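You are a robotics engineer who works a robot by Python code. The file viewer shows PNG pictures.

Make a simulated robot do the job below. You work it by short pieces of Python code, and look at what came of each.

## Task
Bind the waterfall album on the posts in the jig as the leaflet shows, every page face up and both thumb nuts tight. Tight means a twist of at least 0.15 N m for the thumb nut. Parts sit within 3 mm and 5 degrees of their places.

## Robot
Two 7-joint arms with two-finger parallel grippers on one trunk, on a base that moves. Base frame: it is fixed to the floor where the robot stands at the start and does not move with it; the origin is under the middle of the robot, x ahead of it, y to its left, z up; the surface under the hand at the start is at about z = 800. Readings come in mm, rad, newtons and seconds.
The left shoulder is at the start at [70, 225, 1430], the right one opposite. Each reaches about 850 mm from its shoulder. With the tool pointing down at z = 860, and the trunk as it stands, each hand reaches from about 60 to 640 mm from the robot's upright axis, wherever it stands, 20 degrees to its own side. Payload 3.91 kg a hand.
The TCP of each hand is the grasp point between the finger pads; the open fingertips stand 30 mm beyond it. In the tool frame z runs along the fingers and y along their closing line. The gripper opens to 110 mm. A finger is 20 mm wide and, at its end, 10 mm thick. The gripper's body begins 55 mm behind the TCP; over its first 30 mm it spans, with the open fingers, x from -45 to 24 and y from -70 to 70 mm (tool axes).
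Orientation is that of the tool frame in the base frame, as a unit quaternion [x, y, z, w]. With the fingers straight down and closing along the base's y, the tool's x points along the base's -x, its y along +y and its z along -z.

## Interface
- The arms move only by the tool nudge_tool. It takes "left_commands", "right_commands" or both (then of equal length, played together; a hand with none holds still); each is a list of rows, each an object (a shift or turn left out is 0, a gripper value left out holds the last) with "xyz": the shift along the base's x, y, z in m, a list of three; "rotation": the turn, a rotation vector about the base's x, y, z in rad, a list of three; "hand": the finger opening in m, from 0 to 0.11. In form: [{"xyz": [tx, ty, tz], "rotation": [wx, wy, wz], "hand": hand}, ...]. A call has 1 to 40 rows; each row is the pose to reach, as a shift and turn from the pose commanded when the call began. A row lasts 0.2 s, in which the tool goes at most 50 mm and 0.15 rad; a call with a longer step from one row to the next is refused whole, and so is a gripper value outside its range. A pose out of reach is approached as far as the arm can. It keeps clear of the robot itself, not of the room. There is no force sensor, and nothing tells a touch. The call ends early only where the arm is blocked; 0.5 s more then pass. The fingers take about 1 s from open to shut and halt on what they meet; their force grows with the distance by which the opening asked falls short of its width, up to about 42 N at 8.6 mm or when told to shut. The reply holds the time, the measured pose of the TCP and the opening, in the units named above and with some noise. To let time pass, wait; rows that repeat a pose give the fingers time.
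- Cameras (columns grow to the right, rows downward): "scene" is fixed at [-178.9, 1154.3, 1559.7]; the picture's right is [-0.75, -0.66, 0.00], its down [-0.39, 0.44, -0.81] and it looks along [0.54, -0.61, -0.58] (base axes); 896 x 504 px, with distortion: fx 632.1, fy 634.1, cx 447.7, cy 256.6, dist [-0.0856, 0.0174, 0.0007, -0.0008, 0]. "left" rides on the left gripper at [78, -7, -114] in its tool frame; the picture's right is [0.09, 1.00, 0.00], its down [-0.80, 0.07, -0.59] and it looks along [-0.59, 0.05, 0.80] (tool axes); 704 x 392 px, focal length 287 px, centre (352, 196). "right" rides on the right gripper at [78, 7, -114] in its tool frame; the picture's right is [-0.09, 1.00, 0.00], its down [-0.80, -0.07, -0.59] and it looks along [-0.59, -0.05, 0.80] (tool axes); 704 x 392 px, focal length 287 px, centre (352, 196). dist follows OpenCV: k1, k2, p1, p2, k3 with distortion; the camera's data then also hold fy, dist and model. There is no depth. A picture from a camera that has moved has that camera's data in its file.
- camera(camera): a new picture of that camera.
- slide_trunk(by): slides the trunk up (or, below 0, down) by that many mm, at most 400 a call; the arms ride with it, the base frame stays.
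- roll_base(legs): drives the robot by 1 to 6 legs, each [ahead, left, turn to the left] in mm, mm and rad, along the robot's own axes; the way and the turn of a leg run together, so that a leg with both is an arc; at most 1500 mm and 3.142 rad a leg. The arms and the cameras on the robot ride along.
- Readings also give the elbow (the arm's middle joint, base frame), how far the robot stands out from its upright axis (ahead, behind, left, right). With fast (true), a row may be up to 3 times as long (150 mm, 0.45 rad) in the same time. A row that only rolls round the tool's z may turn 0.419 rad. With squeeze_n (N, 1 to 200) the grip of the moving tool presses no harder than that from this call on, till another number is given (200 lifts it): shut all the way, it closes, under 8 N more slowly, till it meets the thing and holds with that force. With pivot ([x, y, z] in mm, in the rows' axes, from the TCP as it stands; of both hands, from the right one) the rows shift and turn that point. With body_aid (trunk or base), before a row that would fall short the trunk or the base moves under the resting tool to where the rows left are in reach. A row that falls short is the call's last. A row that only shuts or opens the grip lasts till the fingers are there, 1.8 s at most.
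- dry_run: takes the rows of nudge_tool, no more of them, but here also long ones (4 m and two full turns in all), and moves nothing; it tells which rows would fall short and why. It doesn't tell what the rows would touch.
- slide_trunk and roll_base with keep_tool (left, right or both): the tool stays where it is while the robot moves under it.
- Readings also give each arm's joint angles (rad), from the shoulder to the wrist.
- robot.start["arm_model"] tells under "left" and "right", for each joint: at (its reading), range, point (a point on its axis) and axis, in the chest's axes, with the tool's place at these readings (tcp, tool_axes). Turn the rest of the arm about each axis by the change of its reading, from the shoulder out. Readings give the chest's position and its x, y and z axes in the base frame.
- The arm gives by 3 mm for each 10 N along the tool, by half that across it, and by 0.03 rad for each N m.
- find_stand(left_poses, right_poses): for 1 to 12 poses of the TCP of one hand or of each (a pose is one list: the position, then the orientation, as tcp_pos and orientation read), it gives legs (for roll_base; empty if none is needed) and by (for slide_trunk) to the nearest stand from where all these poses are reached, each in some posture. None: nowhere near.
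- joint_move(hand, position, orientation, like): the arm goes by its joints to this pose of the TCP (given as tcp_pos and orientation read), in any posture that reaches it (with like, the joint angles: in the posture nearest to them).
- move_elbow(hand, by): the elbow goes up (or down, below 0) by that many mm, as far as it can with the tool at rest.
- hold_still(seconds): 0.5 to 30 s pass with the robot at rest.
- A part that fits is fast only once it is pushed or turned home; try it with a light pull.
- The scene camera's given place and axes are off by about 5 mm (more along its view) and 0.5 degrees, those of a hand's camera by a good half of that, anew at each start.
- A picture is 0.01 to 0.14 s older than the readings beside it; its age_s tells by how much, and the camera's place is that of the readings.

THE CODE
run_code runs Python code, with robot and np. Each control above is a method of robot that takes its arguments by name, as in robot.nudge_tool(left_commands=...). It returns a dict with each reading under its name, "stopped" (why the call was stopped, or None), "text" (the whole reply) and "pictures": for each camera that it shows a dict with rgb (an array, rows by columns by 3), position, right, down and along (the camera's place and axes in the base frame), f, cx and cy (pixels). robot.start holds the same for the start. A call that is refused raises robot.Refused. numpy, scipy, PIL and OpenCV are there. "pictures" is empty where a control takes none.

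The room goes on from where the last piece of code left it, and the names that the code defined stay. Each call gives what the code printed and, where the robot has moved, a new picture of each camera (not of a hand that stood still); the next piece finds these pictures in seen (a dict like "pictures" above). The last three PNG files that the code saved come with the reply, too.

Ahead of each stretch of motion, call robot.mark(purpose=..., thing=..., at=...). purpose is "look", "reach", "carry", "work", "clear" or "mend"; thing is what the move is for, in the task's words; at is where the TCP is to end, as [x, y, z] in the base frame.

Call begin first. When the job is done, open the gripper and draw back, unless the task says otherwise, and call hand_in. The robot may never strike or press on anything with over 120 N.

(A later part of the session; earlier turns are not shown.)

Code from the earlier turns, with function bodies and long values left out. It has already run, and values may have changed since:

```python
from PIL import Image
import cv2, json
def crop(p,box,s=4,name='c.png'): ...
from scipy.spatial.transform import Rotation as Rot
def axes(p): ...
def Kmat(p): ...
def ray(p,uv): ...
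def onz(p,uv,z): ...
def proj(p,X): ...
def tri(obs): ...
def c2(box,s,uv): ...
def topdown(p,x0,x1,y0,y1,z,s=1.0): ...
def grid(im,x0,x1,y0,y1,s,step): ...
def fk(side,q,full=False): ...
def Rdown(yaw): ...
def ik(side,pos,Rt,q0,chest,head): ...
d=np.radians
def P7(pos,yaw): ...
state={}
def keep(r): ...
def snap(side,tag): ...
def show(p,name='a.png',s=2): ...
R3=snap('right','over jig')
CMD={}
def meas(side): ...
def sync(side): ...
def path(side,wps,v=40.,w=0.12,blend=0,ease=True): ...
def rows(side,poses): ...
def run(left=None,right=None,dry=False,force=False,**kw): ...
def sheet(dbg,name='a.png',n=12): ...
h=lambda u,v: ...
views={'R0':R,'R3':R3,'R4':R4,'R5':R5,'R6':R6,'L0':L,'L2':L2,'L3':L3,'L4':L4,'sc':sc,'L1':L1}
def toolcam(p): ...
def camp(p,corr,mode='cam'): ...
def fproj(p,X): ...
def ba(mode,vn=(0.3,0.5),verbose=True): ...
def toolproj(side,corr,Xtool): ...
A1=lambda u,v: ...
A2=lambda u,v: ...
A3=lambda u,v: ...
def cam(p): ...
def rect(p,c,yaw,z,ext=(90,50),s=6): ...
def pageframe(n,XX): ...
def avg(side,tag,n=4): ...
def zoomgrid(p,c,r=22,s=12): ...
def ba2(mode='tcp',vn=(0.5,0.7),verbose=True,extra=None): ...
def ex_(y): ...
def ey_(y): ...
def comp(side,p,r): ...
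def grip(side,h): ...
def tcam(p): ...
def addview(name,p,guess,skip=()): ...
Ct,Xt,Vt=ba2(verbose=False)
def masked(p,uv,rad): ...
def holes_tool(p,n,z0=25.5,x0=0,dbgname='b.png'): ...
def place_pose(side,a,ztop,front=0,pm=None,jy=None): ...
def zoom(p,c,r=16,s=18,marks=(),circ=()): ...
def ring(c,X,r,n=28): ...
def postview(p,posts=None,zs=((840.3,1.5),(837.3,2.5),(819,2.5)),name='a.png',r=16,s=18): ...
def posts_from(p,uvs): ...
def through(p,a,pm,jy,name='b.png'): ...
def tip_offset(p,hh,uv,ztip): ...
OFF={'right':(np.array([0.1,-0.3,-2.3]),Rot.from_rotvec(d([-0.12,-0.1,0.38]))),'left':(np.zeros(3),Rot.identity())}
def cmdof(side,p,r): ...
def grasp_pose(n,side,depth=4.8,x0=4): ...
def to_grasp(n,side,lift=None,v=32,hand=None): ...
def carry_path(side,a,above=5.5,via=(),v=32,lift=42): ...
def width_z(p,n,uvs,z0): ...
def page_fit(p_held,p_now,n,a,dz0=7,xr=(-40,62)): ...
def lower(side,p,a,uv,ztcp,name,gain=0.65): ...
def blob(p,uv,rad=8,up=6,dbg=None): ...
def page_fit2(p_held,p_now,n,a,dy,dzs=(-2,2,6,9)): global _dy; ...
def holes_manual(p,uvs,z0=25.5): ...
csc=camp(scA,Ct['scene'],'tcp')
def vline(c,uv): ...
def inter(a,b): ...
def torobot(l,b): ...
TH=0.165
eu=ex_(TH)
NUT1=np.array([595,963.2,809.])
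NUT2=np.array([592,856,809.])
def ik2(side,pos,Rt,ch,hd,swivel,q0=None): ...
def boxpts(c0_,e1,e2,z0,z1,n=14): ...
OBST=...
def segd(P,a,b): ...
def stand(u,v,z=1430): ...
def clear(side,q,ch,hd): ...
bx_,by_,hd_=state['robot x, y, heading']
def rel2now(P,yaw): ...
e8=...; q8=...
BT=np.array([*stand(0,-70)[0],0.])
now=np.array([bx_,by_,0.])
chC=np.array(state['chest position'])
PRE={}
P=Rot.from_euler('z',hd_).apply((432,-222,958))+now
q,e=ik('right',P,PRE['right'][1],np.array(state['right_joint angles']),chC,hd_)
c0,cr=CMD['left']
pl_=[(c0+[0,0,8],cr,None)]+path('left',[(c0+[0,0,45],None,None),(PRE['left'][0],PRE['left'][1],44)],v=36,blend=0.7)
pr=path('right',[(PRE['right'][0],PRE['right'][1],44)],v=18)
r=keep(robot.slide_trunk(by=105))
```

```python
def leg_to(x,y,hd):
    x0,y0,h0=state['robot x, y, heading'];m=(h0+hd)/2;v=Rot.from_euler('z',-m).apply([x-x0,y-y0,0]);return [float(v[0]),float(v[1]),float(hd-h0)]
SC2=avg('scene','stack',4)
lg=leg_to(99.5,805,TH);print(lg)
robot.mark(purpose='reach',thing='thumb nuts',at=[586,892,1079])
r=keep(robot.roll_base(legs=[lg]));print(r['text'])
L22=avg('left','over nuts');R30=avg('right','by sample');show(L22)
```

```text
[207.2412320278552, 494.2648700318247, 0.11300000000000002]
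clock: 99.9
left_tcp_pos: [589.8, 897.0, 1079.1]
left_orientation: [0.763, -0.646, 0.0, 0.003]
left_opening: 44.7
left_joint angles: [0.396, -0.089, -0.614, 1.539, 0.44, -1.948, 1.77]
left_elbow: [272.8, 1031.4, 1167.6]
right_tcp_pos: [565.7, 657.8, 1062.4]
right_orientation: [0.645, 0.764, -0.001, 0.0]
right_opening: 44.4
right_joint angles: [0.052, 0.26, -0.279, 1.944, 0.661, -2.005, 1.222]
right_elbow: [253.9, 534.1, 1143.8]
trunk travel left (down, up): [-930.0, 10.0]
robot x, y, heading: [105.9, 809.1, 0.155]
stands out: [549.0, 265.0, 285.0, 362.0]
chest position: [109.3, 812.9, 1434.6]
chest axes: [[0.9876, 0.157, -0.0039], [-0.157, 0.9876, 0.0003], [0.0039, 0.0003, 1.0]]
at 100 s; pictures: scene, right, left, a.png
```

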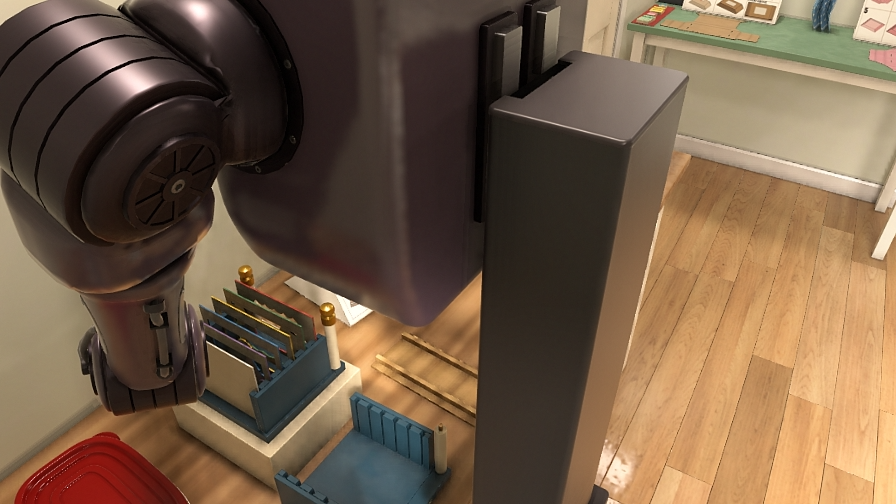

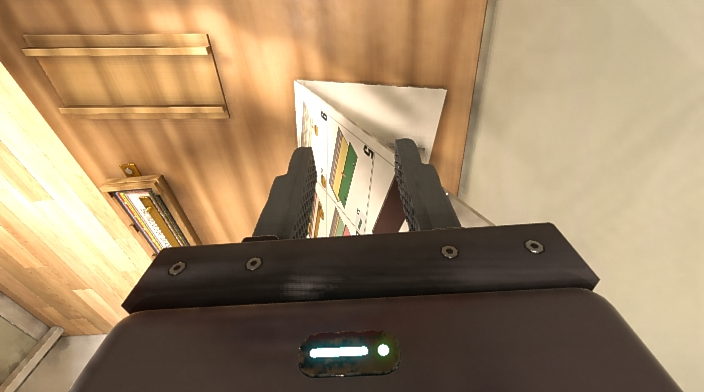

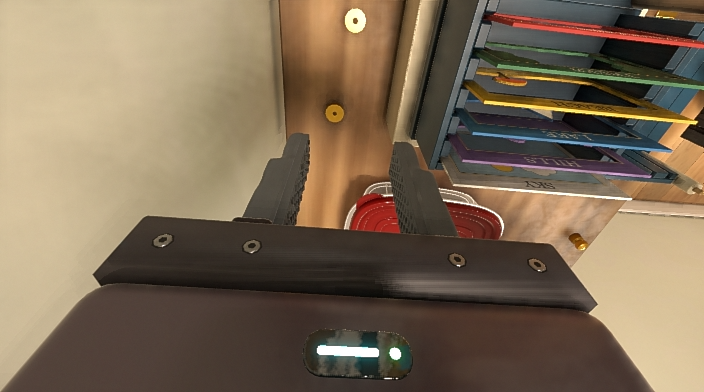

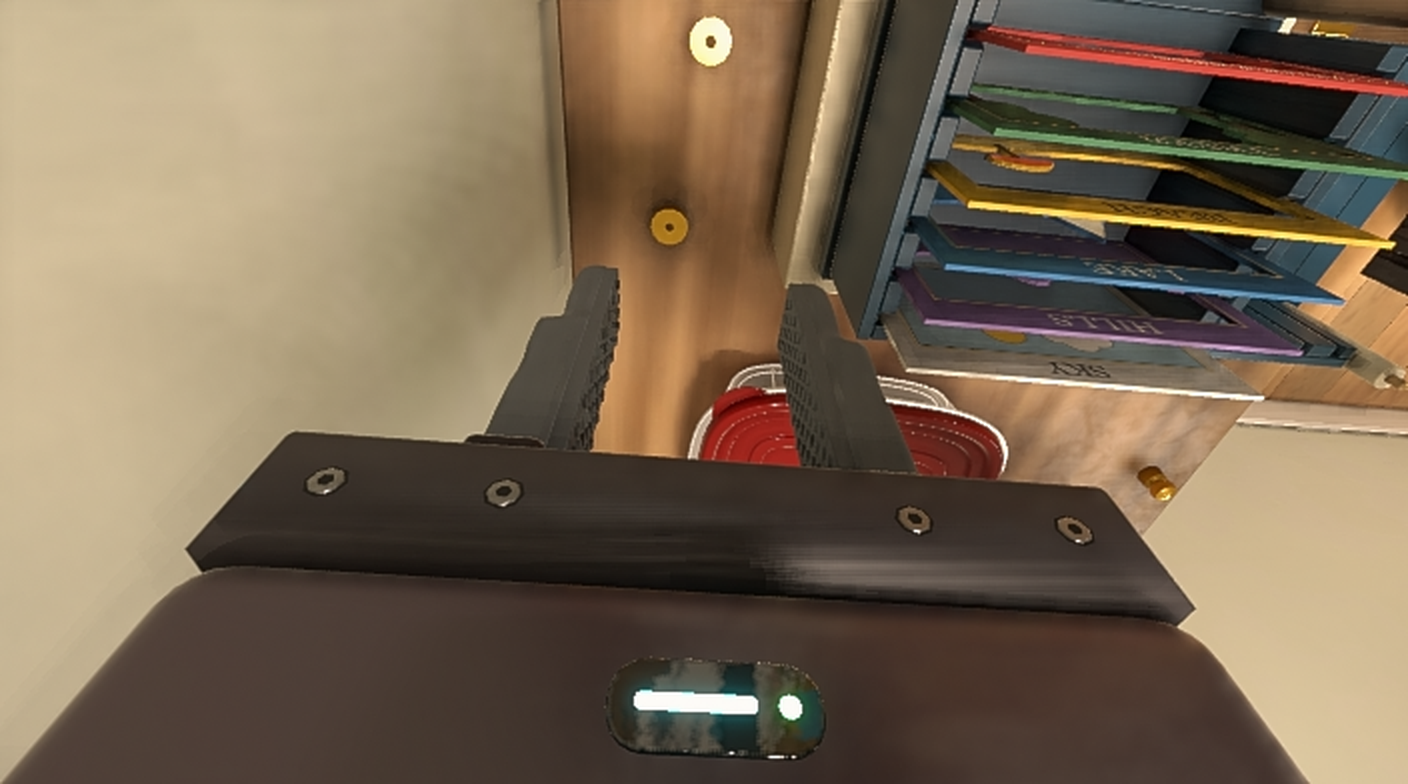

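```python
c=cam(L22)
Image.fromarray(np.hstack([zoom(L22,(355,20),18,16),zoom(L22,(334,113),18,16)])).save('a.png')
n1,res=tri([(c,h(669.5,227)),(csc,(150.4,398.1))]);print('nut1',n1,res)
for z in (806,809,812): print(z,'nut2',onz(c,h(711,41.5),z),'nut1',onz(c,h(669.5,227),z),'dia',np.linalg.norm(np.diff(onz(c,[h(690,41.5),h(732.5,41.5)],z),axis=0)))
print('table back edge',onz(c,[h(558,5),h(573,270)],797))
print('theatre wall top outer',onz(c,[h(958,5),h(858,337)],965))
print('card tops',onz(c,[h(1027,52),h(997,134),h(968,205),h(945,267),h(925,322),h(906,371)],1003))
print('pedestal',onz(c,[h(845,5),h(787,288)],878))
print('red lid',onz(c,[h(735,400),h(770,367)],850))
```

```text
nut1 [594.56 964.25 810.63] [array([ 0.5, -0.6]), array([-0.7,  0. ])]
806 nut2 [595.93 854.31 806.  ] nut1 [594.86 966.88 806.  ] dia 24.430245876996068
809 nut2 [596.02 854.08 809.  ] nut1 [594.97 965.77 809.  ] dia 24.239947500337
812 nut2 [596.12 853.85 812.  ] nut1 [595.07 964.66 812.  ] dia 24.049649123677796
table back edge [[ 684.6   860.15  797.  ]
 [ 656.1  1020.01  797.  ]]
theatre wall top outer [[525.48 811.48 965.  ]
 [505.72 936.24 965.  ]]
card tops [[ 514.81  818.6  1003.  ]
 [ 511.17  840.05 1003.  ]
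 [ 508.49  861.8  1003.  ]
 [ 505.02  883.36 1003.  ]
 [ 501.37  905.07 1003.  ]
 [ 498.16  927.03 1003.  ]]
pedestal [[543.23 819.56 878.  ]
 [521.24 958.69 878.  ]]
red lid [[ 520.08 1066.74  850.  ]
 [ 504.36 1032.08  850.  ]]
at 100 s; pictures: a.png
```

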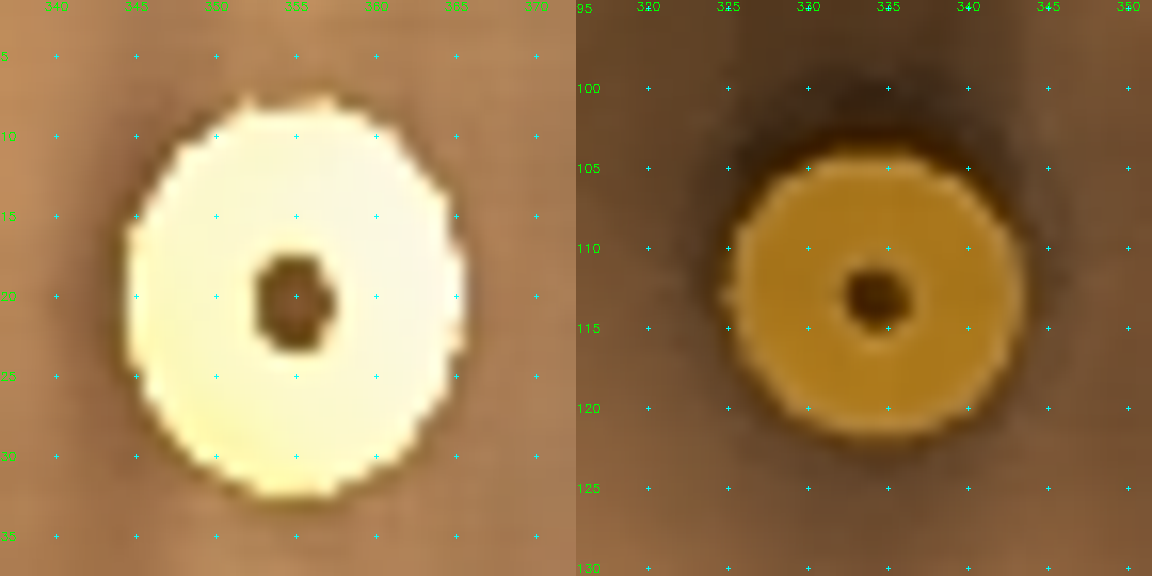

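```python
NUT1=np.array([595,964.8,811.]);NUT2=np.array([596.3,854,811.])
def resync(side):
    p,r_=meas(side);CMD[side]=(p-OFF[side][0],OFF[side][1].inv()*r_)
resync('left');resync('right')
def report(side):
    ch=np.array(state['chest position']);hd=state['robot x, y, heading'][2];q=np.array(state[side+'_joint angles'])
    cl_,el=clear(side,q,ch,hd);print(side,'clearance fore/link/wrist/body/fingers/cam',cl_.round(),'elbow',state[side+'_elbow'])
RL=Rdown(TH+d(90))
p,r_=cmdof('left',[NUT1[0],NUT1[1],900],RL)
robot.mark(purpose='reach',thing='thumb nut',at=[595,964.8,900])
r=run(left=path('left',[(p+[0,0,110],r_,None),(p,r_,None)],v=30,blend=1.0));report('left')
L23=avg('left','above nut1');show(L23)
```

```text
NOTE ["left joints allow a turn about the tool's z of: [6.283, 0.0]"]
left at [593.4 964.3 901.7] err [-2.  -1.   0.1] rot err deg [ 0.16  0.16 -0.21] open 44.7 q [ 0.27 -0.15 -0.34  1.15  0.38 -1.44  1.56]
left clearance fore/link/wrist/body/fingers/cam [54. 44. 51. 35. 53. 69.] elbow [242.4, 1011.1, 1156.0]
at 102 s; pictures: scene, left, a.png
```

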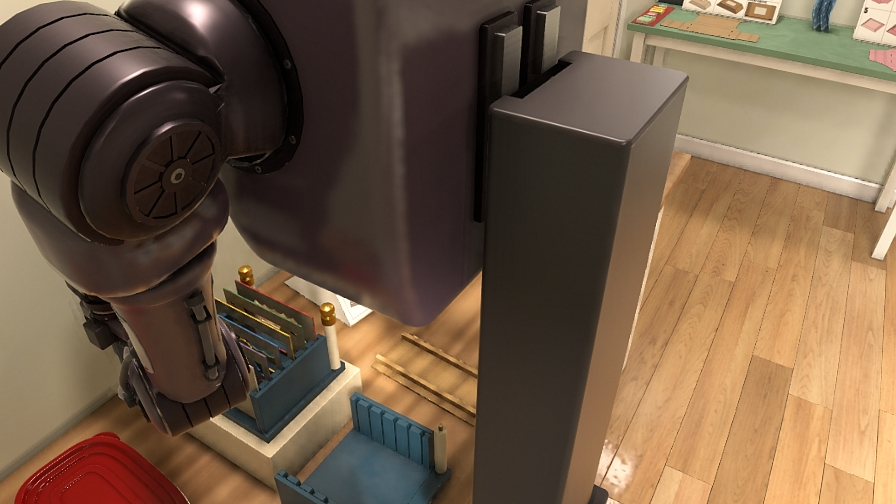

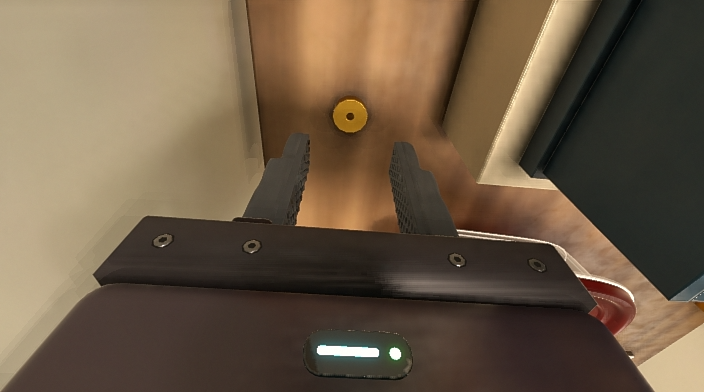

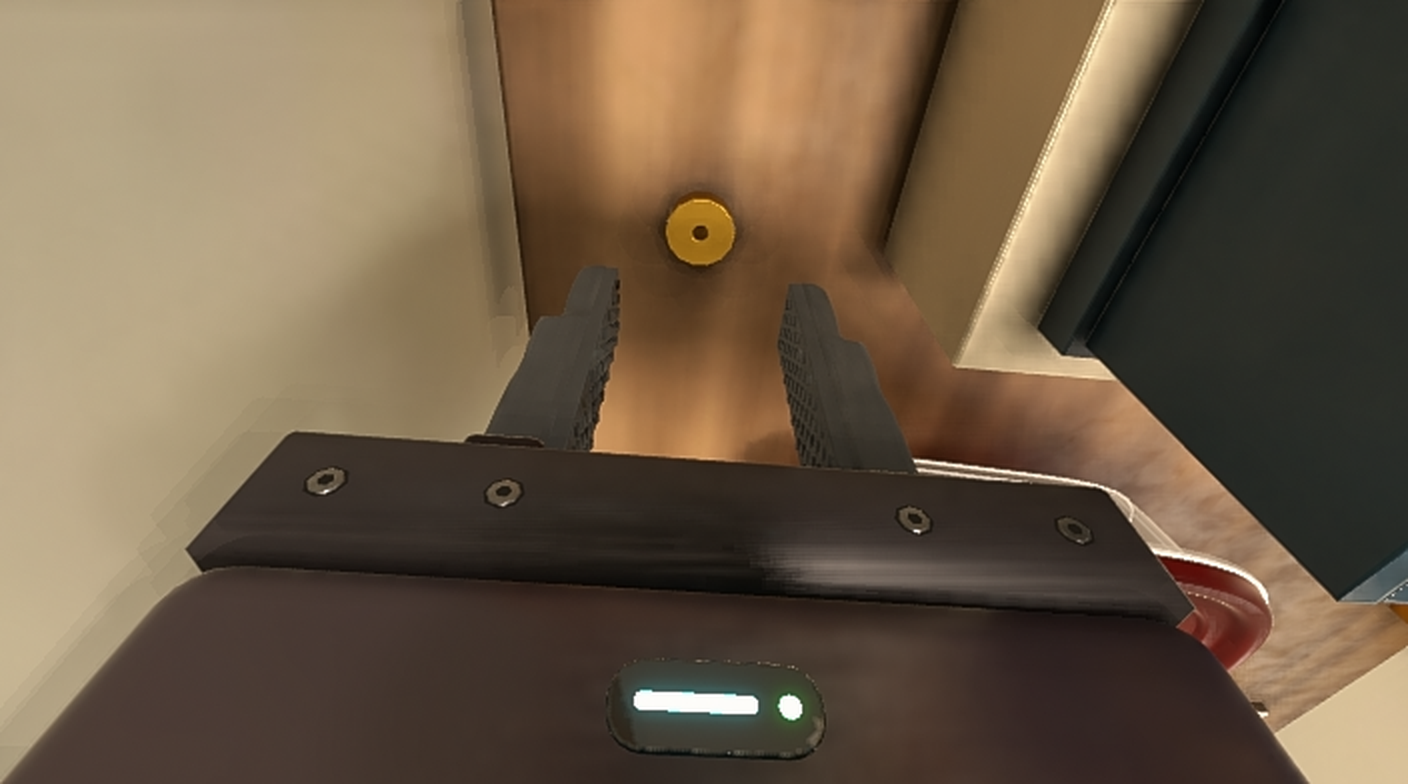

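```python
Image.fromarray(zoom(L23,(350,116),24,16)).save('a.png')
print(tri([(cam(L22),(334.2,113.2)),(cam(L23),(349.7,116.2)),(csc,(150.4,398.1))]),onz(cam(L23),(349.7,116.2),811))
ch=np.array(state['chest position']);hd=state['robot x, y, heading'][2];q0=np.array(state['left_joint angles'])
def fkw(side,q):
    T,A=fk(side,q);Rc=Rot.from_euler('z',hd);return Rc.apply(T)+ch,Rc.as_matrix()@A
print('model tcp',fkw('left',q0)[0],state['left_tcp_pos'])
for swv,z in ((25,900),(25,875),(35,875)):
    q,e,s_=ik2('left',[*NUT1[:2],z],RL,ch,hd,swv,q0);print(swv,z,q,e)
    for s in (0.25,0.5,0.75,1):
        qq=q0+(q-q0)*s;T,A=fkw('left',qq);print('   ',T,A[:,2],clear('left',qq,ch,hd)[0].round())
for swv in (-10,0,10,20,30):
    q,e,s_=ik2('left',[*NUT1[:2],833],RL,ch,hd,swv,q0);print(swv,q,clear('left',q,ch,hd)[0].round())
```

```text
(array([594.27, 964.96, 811.47]), [array([0.8, 0.3]), array([-0. , -2.2]), array([-1.1,  0. ])]) [593.81 966.75 811.  ]
model tcp [591.94 960.58 906.21] [593.4, 964.3, 901.7]
25 900 [ 0.48  0.05 -0.43  0.97 -0.94 -1.28  2.87] 4.318125985505261e-12
    [612.   957.97 905.65] [ 0.05  0.03 -1.  ] [61. 51. 64. 51. 70. 81.]
    [619.39 954.86 903.84] [ 0.07  0.03 -1.  ] [74. 64. 68. 56. 76. 83.]
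    [613.42 955.76 901.36] [ 0.05  0.01 -1.  ] [90. 81. 64. 52. 71. 81.]
    [595.  964.8 900. ] [-0. -0. -1.] [111.  88.  55.  39.  57.  73.]
25 875 [ 0.47  0.04 -0.46  0.9  -0.77 -1.22  2.73] 3.3273300595291363e-13
    [609.78 959.55 899.56] [ 0.05  0.04 -1.  ] [55. 45. 62. 49. 68. 79.]
    [616.86 957.54 891.46] [ 0.06  0.04 -1.  ] [62. 52. 65. 53. 73. 80.]
    [611.92 958.15 882.64] [ 0.05  0.02 -1.  ] [74. 64. 60. 50. 70. 79.]
    [595.  964.8 875. ] [-0. -0. -1.] [91. 74. 49. 39. 57. 70.]
35 875 [ 0.54  0.08 -0.58  0.85 -0.91 -1.13  2.92] 6.579698298776813e-12
    [617.94 955.81 901.51] [ 0.07  0.05 -1.  ] [57. 47. 65. 54. 74. 79.]
    [627.92 950.49 893.54] [ 0.11  0.05 -0.99] [66. 56. 69. 59. 81. 80.]
    [619.97 951.51 883.41] [ 0.08  0.02 -1.  ] [81. 72. 63. 53. 75. 78.]
    [595.  964.8 875. ] [-0. -0. -1.] [103.  74.  49.  39.  57.  70.]
-10 [ 0.37 -0.19 -0.23  0.8   0.25 -1.19  1.63] [11.  1. 47. 39. 57. 65.]
0 [ 0.37 -0.12 -0.3   0.82  0.   -1.21  1.9 ] [22. 12. 47. 39. 57. 65.]
10 [ 0.41 -0.06 -0.37  0.8  -0.25 -1.19  2.18] [39. 29. 47. 39. 57. 65.]
20 [ 0.46 -0.02 -0.45  0.76 -0.46 -1.15  2.42] [55. 45. 47. 39. 57. 65.]
30 [ 0.52  0.02 -0.55  0.71 -0.62 -1.08  2.62] [67. 57. 47. 39. 57. 65.]
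at 102 s; pictures: a.png
```

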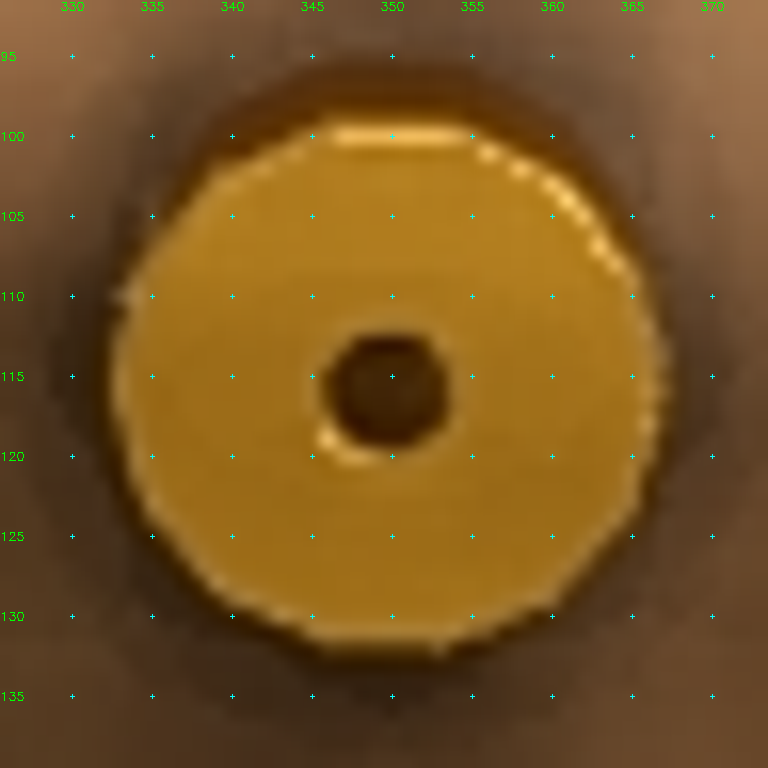

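```python
cR0=cam(views['R0'])
print('floor line at door',onz(cR0,[c2((0,0),4,u) for u in [(0,910),(185,815),(290,788),(352,783)]],0))
print('table right edge',onz(cR0,[c2((0,0),4,u) for u in [(10,435),(570,1000)]],797))
print('scene: far skirting foot',onz(csc,[(690,160),(875,203)],0),'door frame foot side',[onz(csc,(537,118),z) for z in (600,700,800)])
crop(R3,(0,200,200,392),5,'a.png');crop(views['R0'],(0,150,200,392),5,'b.png');crop(R30,(380,0,704,280),3,'c.png')
```

```text
floor line at door [[ 1231.8  -1937.36     0.  ]
 [ 1103.37 -1578.22     0.  ]
 [ 1075.39 -1419.85     0.  ]
 [ 1074.92 -1339.18     0.  ]]
table right edge [[ 446.73 -408.32  797.  ]
 [ 696.88 -366.07  797.  ]]
scene: far skirting foot [[  822.18 -2015.54     0.  ]
 [  -80.52 -2240.       0.  ]] door frame foot side [array([1009.66, -727.4 ,  600.  ]), array([ 885.82, -532.16,  700.  ]), array([ 761.98, -336.91,  800.  ])]
at 102 s; pictures: a.png, b.png, c.png
```

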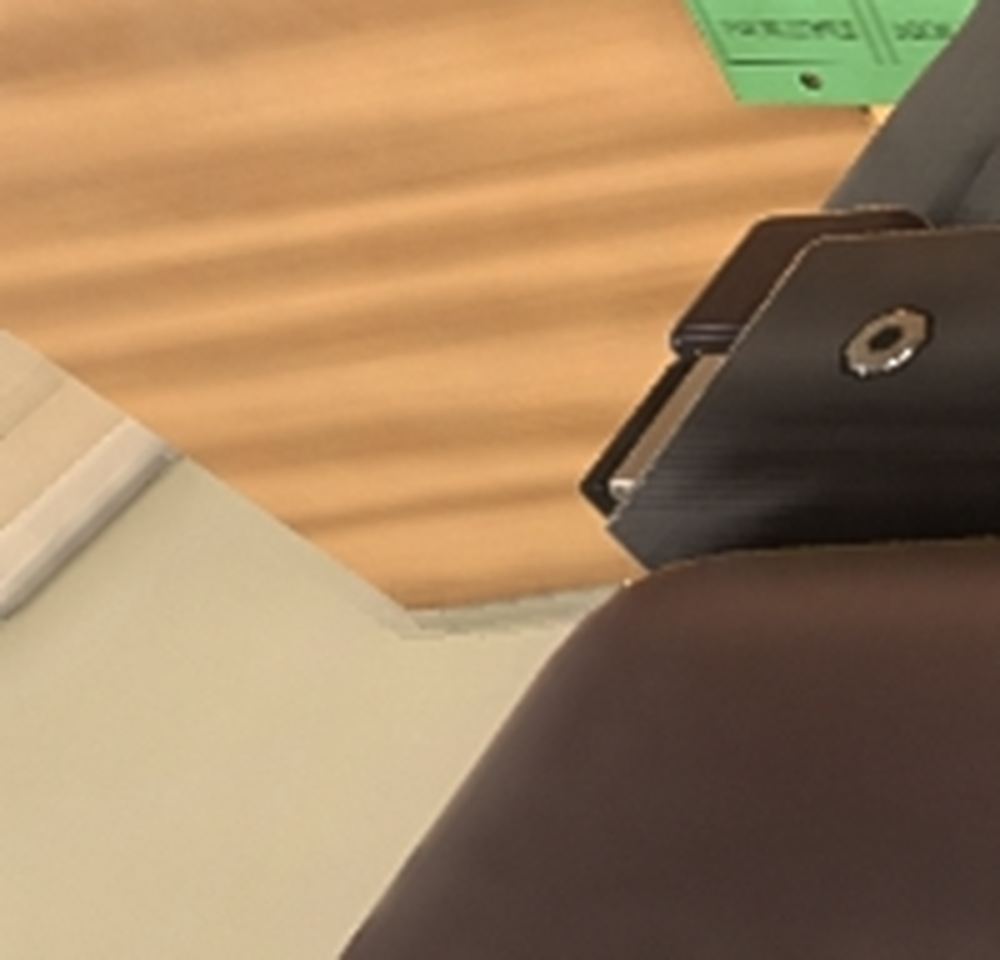

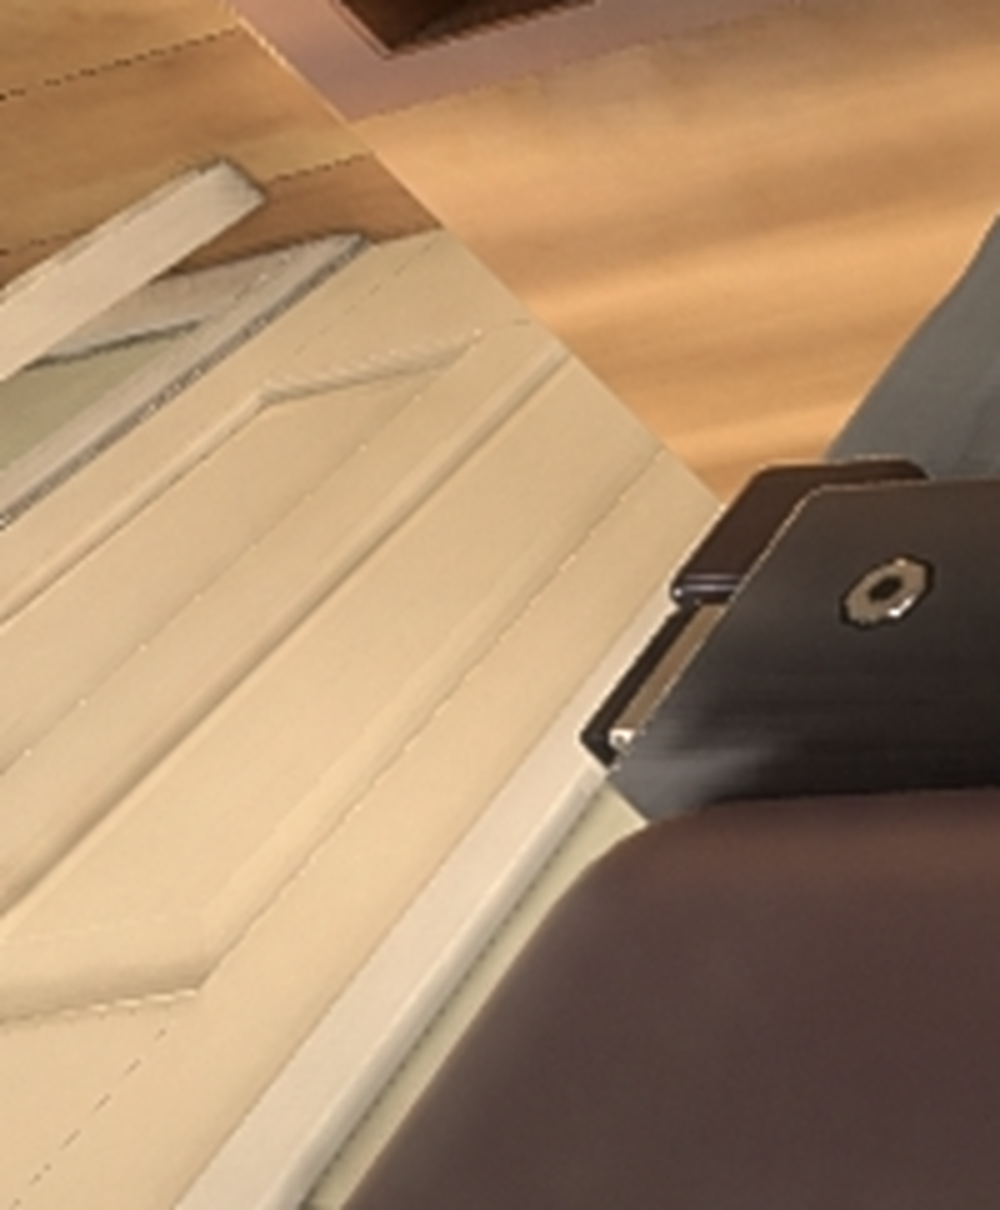

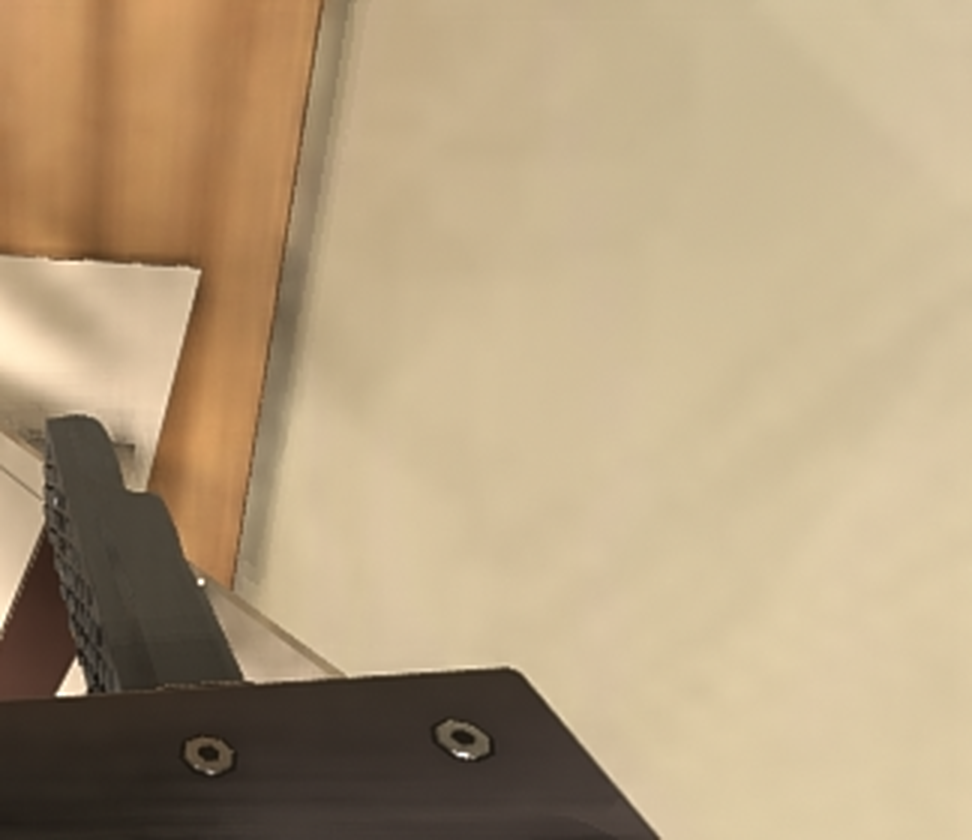

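```python
w1=inter(vline(csc,(537,118)),vline(cR0,(120,308)));w2=inter(vline(csc,(537,118)),vline(cam(R3),(36,291)));print('door frame',w1,w1@eu[:2],w2,w2@eu[:2],'nut u',NUT1@eu,NUT2@eu)
NUT1=np.array([594.3,965.6,811.])
q,e,s_=ik2('left',[NUT1[0]-1.5,NUT1[1]-3.7,872+4.5],RL,ch,hd,17,q0);print(q)
for s in (0.25,0.5,0.75,1):
    qq=q0+(q-q0)*s;T,A=fkw('left',qq);print('   ',T,'body u',(T-55*A[:,2])@eu+58,clear('left',qq,ch,hd)[0].round())
assert min(w1@eu[:2],w2@eu[:2])>828
robot.mark(purpose='reach',thing='thumb nut',at=[594.3,965.6,872])
r=keep(robot.joint_move(hand='left',position=[594.3,965.6,872],orientation=list(map(float,RL.as_quat())),like=list(map(float,q))));print(r['text']);report('left')
L24=avg('left','near nut1');Image.fromarray(zoom(L24,(350,127),28,14)).save('a.png')
```

```text
door frame [ 881.45 -525.27] 783.2020175632558 [ 737.64 -298.54] 678.5875338606661 nut u 745.3895703706929 728.4727559588978
[ 0.4   0.01 -0.4   0.97 -0.62 -1.29  2.55]
    [603.48 960.58 899.2 ] body u 809.3072871390425 [54. 44. 58. 44. 63. 75.]
    [607.85 959.54 891.55] body u 812.8875673638225 [58. 48. 60. 47. 66. 77.]
    [604.34 959.35 883.7 ] body u 809.9225598225875 [66. 56. 55. 44. 64. 75.]
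    [592.8 961.9 876.5] body u 800.7432282266337 [78. 68. 47. 36. 54. 68.]
Traceback (most recent call last):
  File "code76", line 7, in <module>
    assert min(w1@eu[:2],w2@eu[:2])>828
           ^^^^^^^^^^^^^^^^^^^^^^^^^^^^
AssertionError
at 102 s; pictures: none, as the robot has not moved
```

```python
robot.mark(purpose='reach',thing='thumb nut',at=[594.3,965.6,872])
r=keep(robot.joint_move(hand='left',position=[594.3,965.6,872],orientation=list(map(float,RL.as_quat())),like=list(map(float,q))));print(r['text']);report('left')
L24=avg('left','near nut1');Image.fromarray(zoom(L24,(350,127),28,14)).save('a.png')
```

```text
clock: 103.7
left_tcp_pos: [594.4, 965.4, 871.0]
left_orientation: [0.764, -0.645, 0.0, -0.001]
left_opening: 44.7
left_joint angles: [0.389, 0.003, -0.393, 0.988, -0.576, -1.302, 2.505]
left_elbow: [267.3, 1061.0, 1163.2]
right_tcp_pos: [564.9, 658.0, 1060.9]
right_orientation: [0.646, 0.764, -0.001, 0.0]
right_opening: 44.4
right_joint angles: [0.051, 0.26, -0.279, 1.944, 0.663, -2.005, 1.222]
right_elbow: [253.9, 534.1, 1143.8]
trunk travel left (down, up): [-930.0, 10.0]
robot x, y, heading: [105.9, 809.1, 0.155]
stands out: [565.0, 265.0, 285.0, 363.0]
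chest position: [107.7, 813.7, 1436.7]
chest axes: [[0.9876, 0.1569, -0.0034], [-0.1569, 0.9876, 0.0005], [0.0035, 0.0001, 1.0]]
left clearance fore/link/wrist/body/fingers/cam [75. 65. 46. 36. 55. 68.] elbow [267.3, 1061.0, 1163.2]
at 104 s; pictures: scene, left, a.png
```

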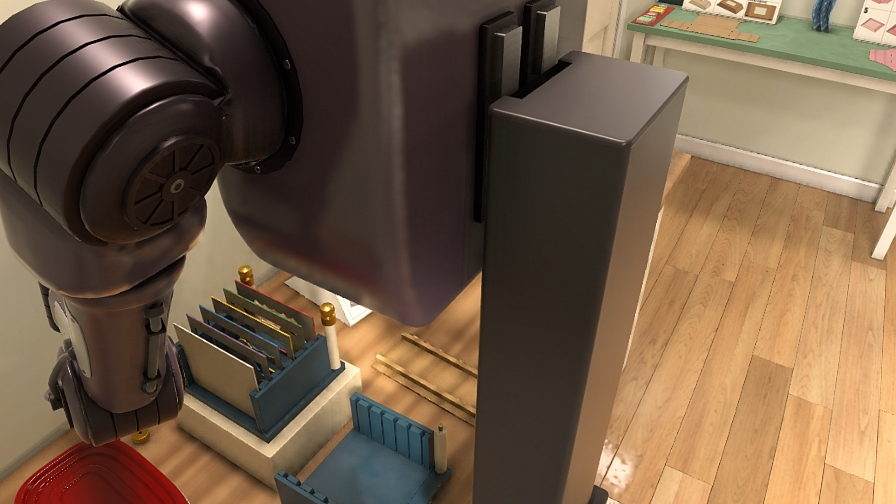

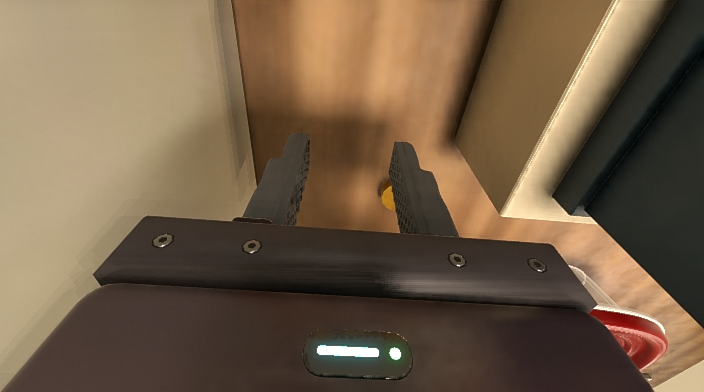

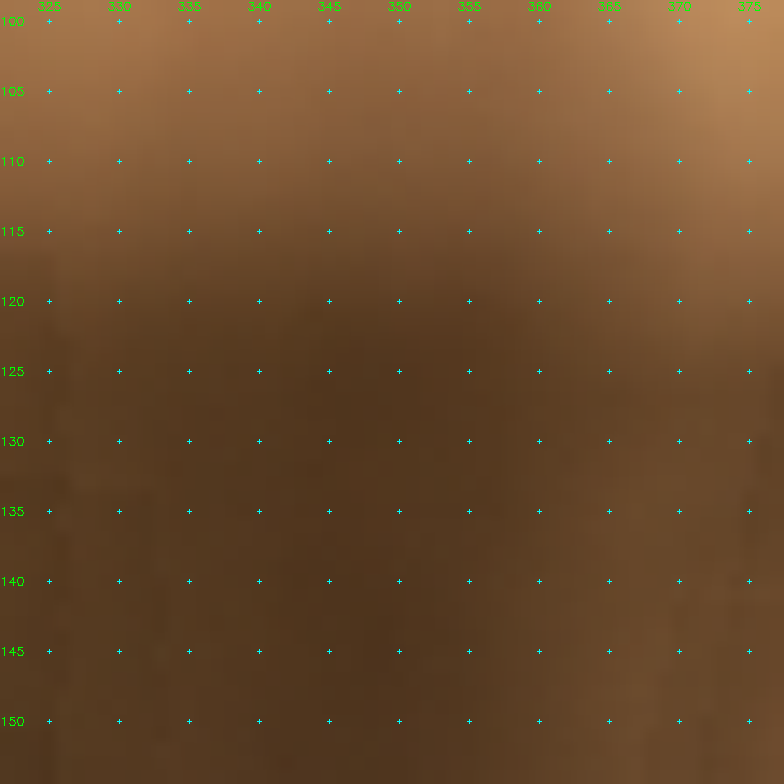

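```python
scB=avg('scene','after joint move',5);cB=camp(scB,Ct['scene'],'tcp')
crop(scB,(0,250,380,504),3.5,'a.png');crop(L24,(340,150,704,392),3.5,'b.png')
Image.fromarray(np.hstack([zoom(scB,(141,435),16,18),zoom(L24,(392,197),24,12)])).save('c.png')
print(onz(cB,(141,434),811),onz(cam(L24),(400,198),811))
```

```text
[ 539.14 1008.21  811.  ] [ 545.23 1007.47  811.  ]
at 104 s; pictures: a.png, b.png, c.png
```

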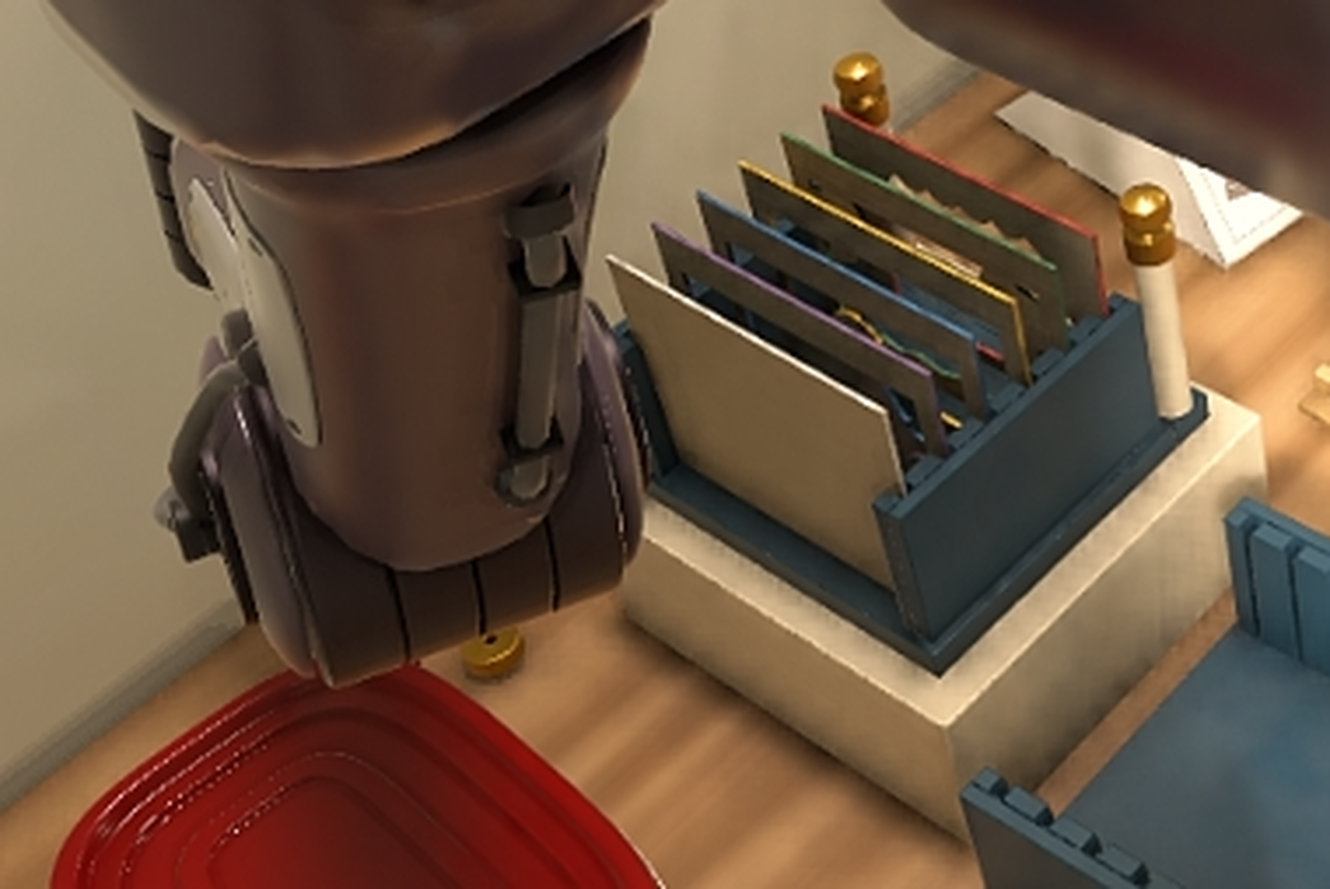

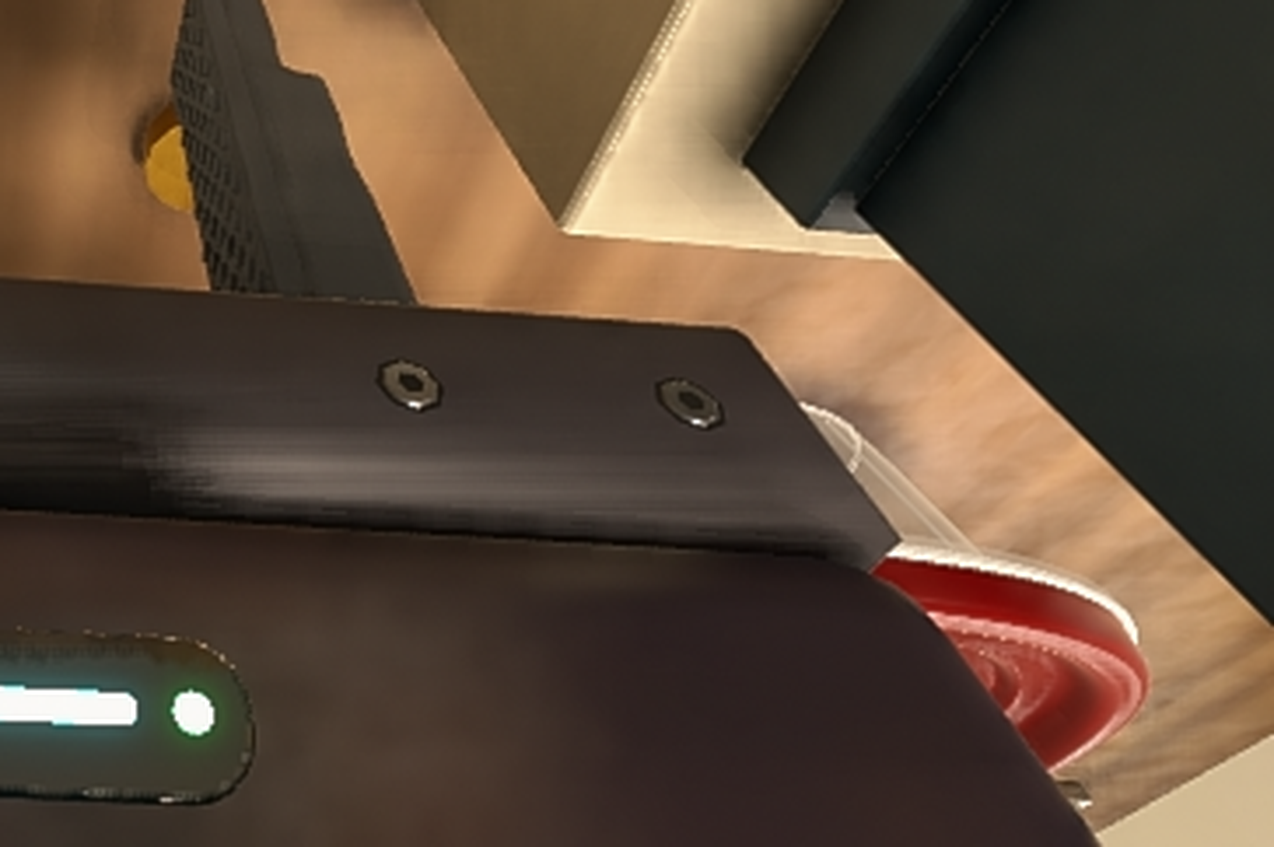

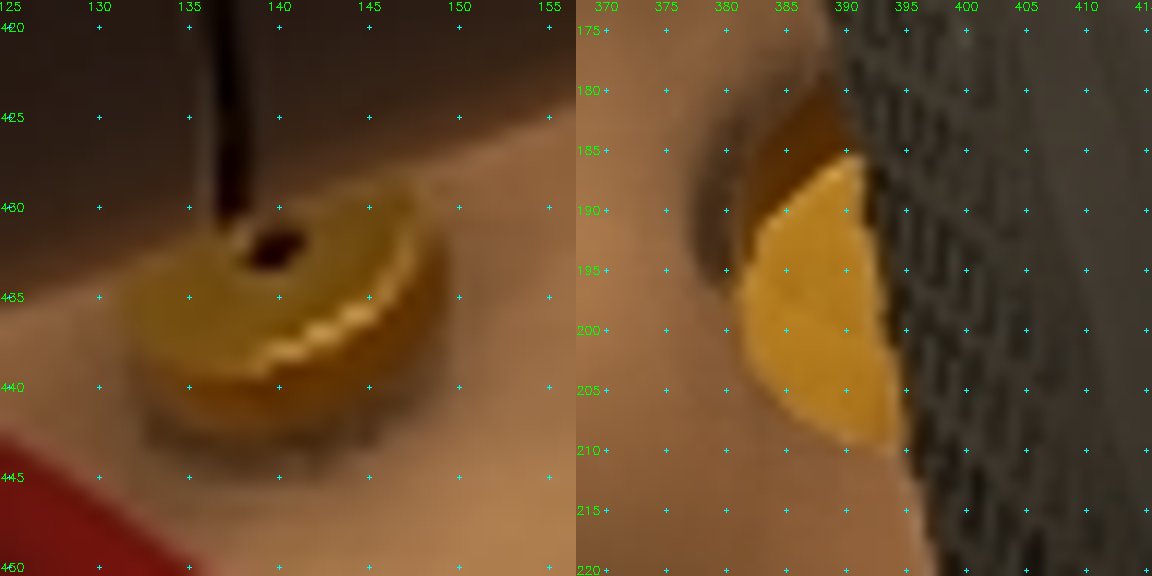

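```python
def shift_of(a,b,box):
    x0,y0,x1,y1=box;A=a['rgb'][y0:y1,x0:x1].astype('f4').mean(2);B=b['rgb'][y0:y1,x0:x1].astype('f4').mean(2)
    w=np.eye(2,3,dtype='f4');cc,w=cv2.findTransformECC(A,B,w,cv2.MOTION_TRANSLATION,(3,100,1e-6),None,3);return w[:,2],round(cc,3)
print('tub',shift_of(SC2,scB,(10,452,190,504)),'sample',shift_of(SC2,scB,(200,300,350,450)))
N1n=onz(cB,(139.4,432.3),811);print('nut from scene',N1n,' scene bias earlier',NUT1-onz(csc,(150.4,398.1),811))
N1n=N1n+(NUT1-onz(csc,(150.4,398.1),811))
Image.fromarray(zoom(L24,(396,197),24,12,circ=[ring(cam(L24),N1n,12,40)])).save('c.png')
crop(L22,(330,170,520,250),7,'a.png');crop(SC2,(0,415,200,504),7,'b.png')
```

```text
tub (array([0.02, 0.01], dtype=float32), 0.973) sample (array([-0.1 , -0.12], dtype=float32), 0.989)
nut from scene [ 543.85 1008.32  811.  ]  scene bias earlier [0.88 1.99 0.  ]
at 104 s; pictures: c.png, a.png, b.png
```

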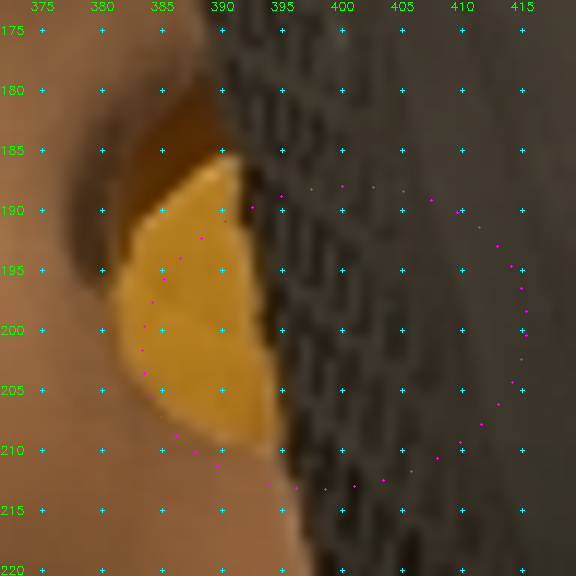

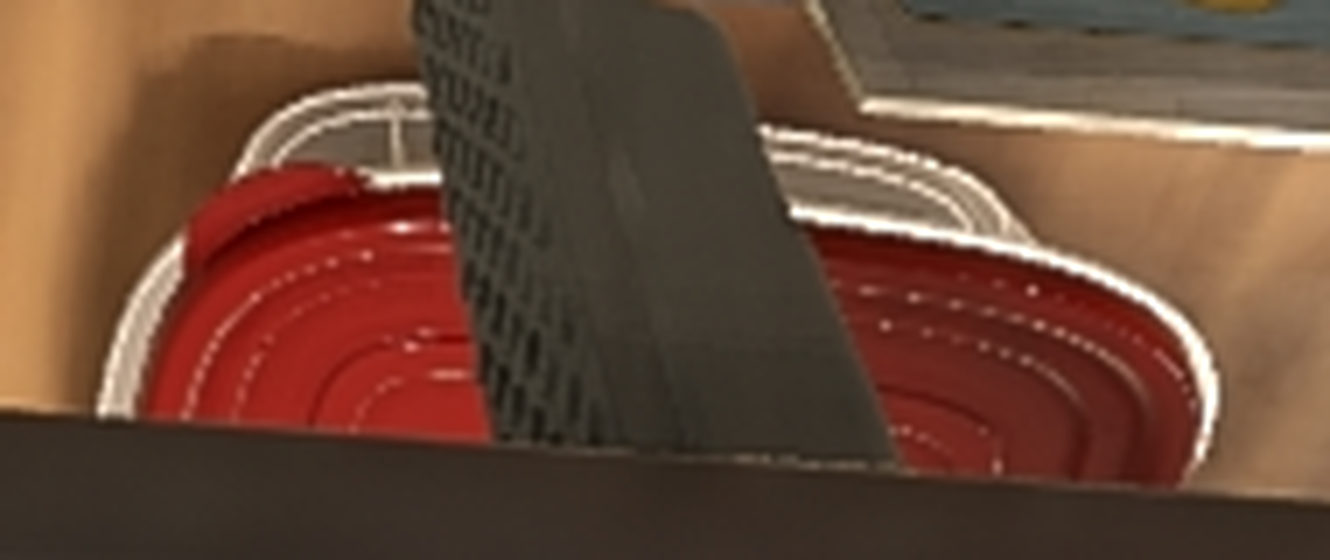

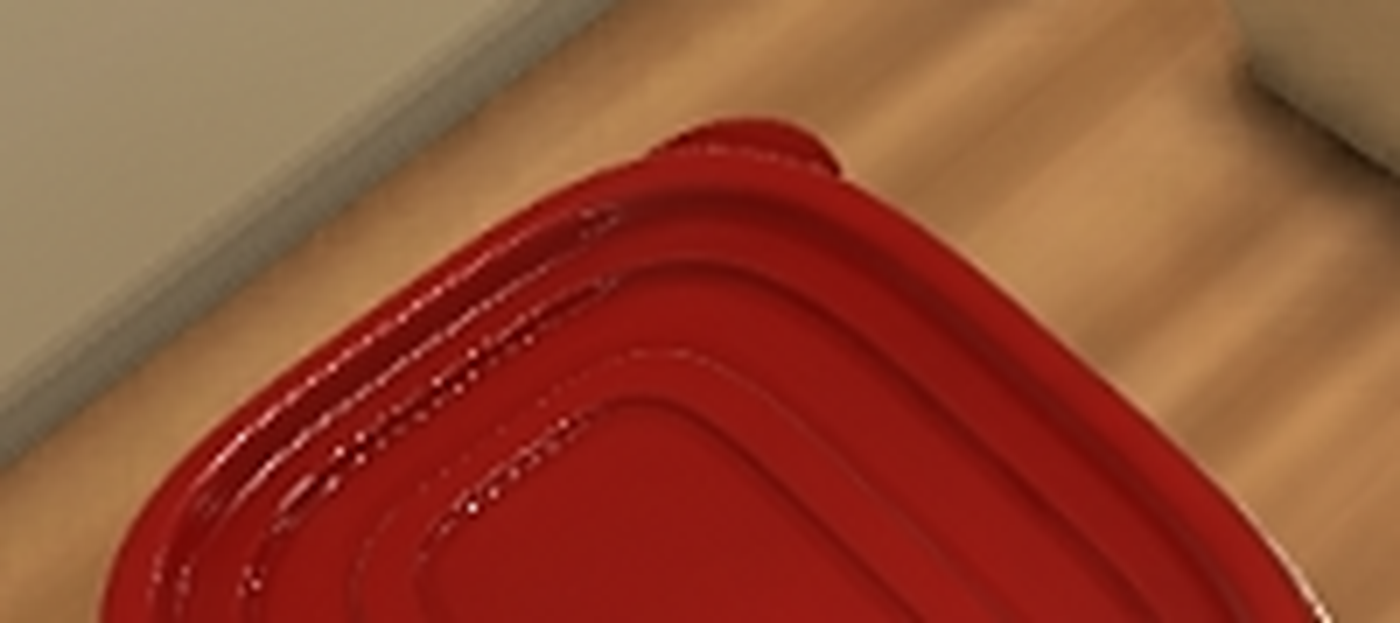

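```python
cS2=camp(SC2,Ct['scene'],'tcp')
T1,res=tri([(cS2,(840/7,415+175/7)),(cam(L22),(330+365/7,170+180/7))]);print('tab end',T1,res)
T2,res=tri([(cS2,(650/7,415+155/7)),(cam(L22),(330+185/7,170+270/7))]);print('tab other end',T2,res)
zt=(T1[2]+T2[2])/2
lid=onz(cS2,[(u/7,415+v/7) for u,v in [(650,155),(700,125),(770,120),(840,175),(950,255),(1100,380),(1230,490),(450,255),(250,400)]],zt);print(lid)
OBST0=OBST.copy()
OBST=np.vstack([OBST0,lid,(lid[:-1]+lid[1:])/2,[lid.mean(0)],boxpts(np.array([346,740,0.]),np.array([204,34,0]),np.array([-29,185,0]),800,878)])
NUT1=onz(cam(L24),(397.3,197.3),811);print(NUT1)
q0=np.array(state['left_joint angles']);ch=np.array(state['chest position'])
for z in (871,850,833):
    q,e,s_=ik2('left',[*NUT1[:2],z],RL,ch,hd,17,q0);print(z,q,clear('left',q,ch,hd)[0].round())
```

```text
tab end [ 503.98 1044.29  861.72] [array([-1.4, -0.1]), array([ 0.9, -0.9])]
tab other end [ 533.46 1070.11  866.9 ] [array([-2.9, -0.4]), array([ 1.8, -1.9])]
[[ 532.52 1067.31  864.31]
 [ 532.27 1057.04  864.31]
 [ 523.06 1046.75  864.31]
 [ 499.93 1043.41  864.31]
 [ 466.15 1037.66  864.31]
 [ 418.8  1032.04  864.31]
 [ 379.49 1027.69  864.31]
 [ 538.18 1105.31  864.31]
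 [ 533.35 1146.08  864.31]]
[ 547.4  1007.39  811.  ]
871 [ 0.24  0.11 -0.31  1.18 -0.75 -1.31  2.59] [105.  64.  34.  32.  31.  31.]
850 [ 0.24  0.1  -0.34  1.12 -0.61 -1.26  2.48] [91. 55. 33. 31. 31. 26.]
833 [ 0.25  0.09 -0.36  1.05 -0.52 -1.22  2.4 ] [82. 50. 33. 18. 31. 25.]
at 104 s; pictures: none, as the robot has not moved
```

```python
OFF['left']=(np.array([-0.1,-0.4,-1.0]),OFF['left'][1])
CMD['left']=(np.array([594.3,965.6,872.]),RL)
p,r_=cmdof('left',[*NUT1[:2],852],RL)
robot.mark(purpose='mend',thing='thumb nut',at=[*map(float,NUT1[:2]),852])
r=run(left=path('left',[(p+[0,0,14],r_,None),(p,r_,None)],v=18,blend=0.6));report('left')
L25=avg('left','over nut1');Image.fromarray(zoom(L25,(350,138),30,14)).save('a.png')
```

```text
NOTE ["left joints allow a turn about the tool's z of: [6.283, -1.571]"]
left at [ 549.1 1007.3  853.5] err [ 1.6  -0.49  0.5 ] rot err deg [-0.    0.15 -0.12] open 44.7 q [ 0.23  0.1  -0.33  1.16 -0.62 -1.29  2.48]
left clearance fore/link/wrist/body/fingers/cam [91. 55. 31. 30. 29. 27.] elbow [218.6, 1082.0, 1149.9]
at 105 s; pictures: scene, left, a.png
```

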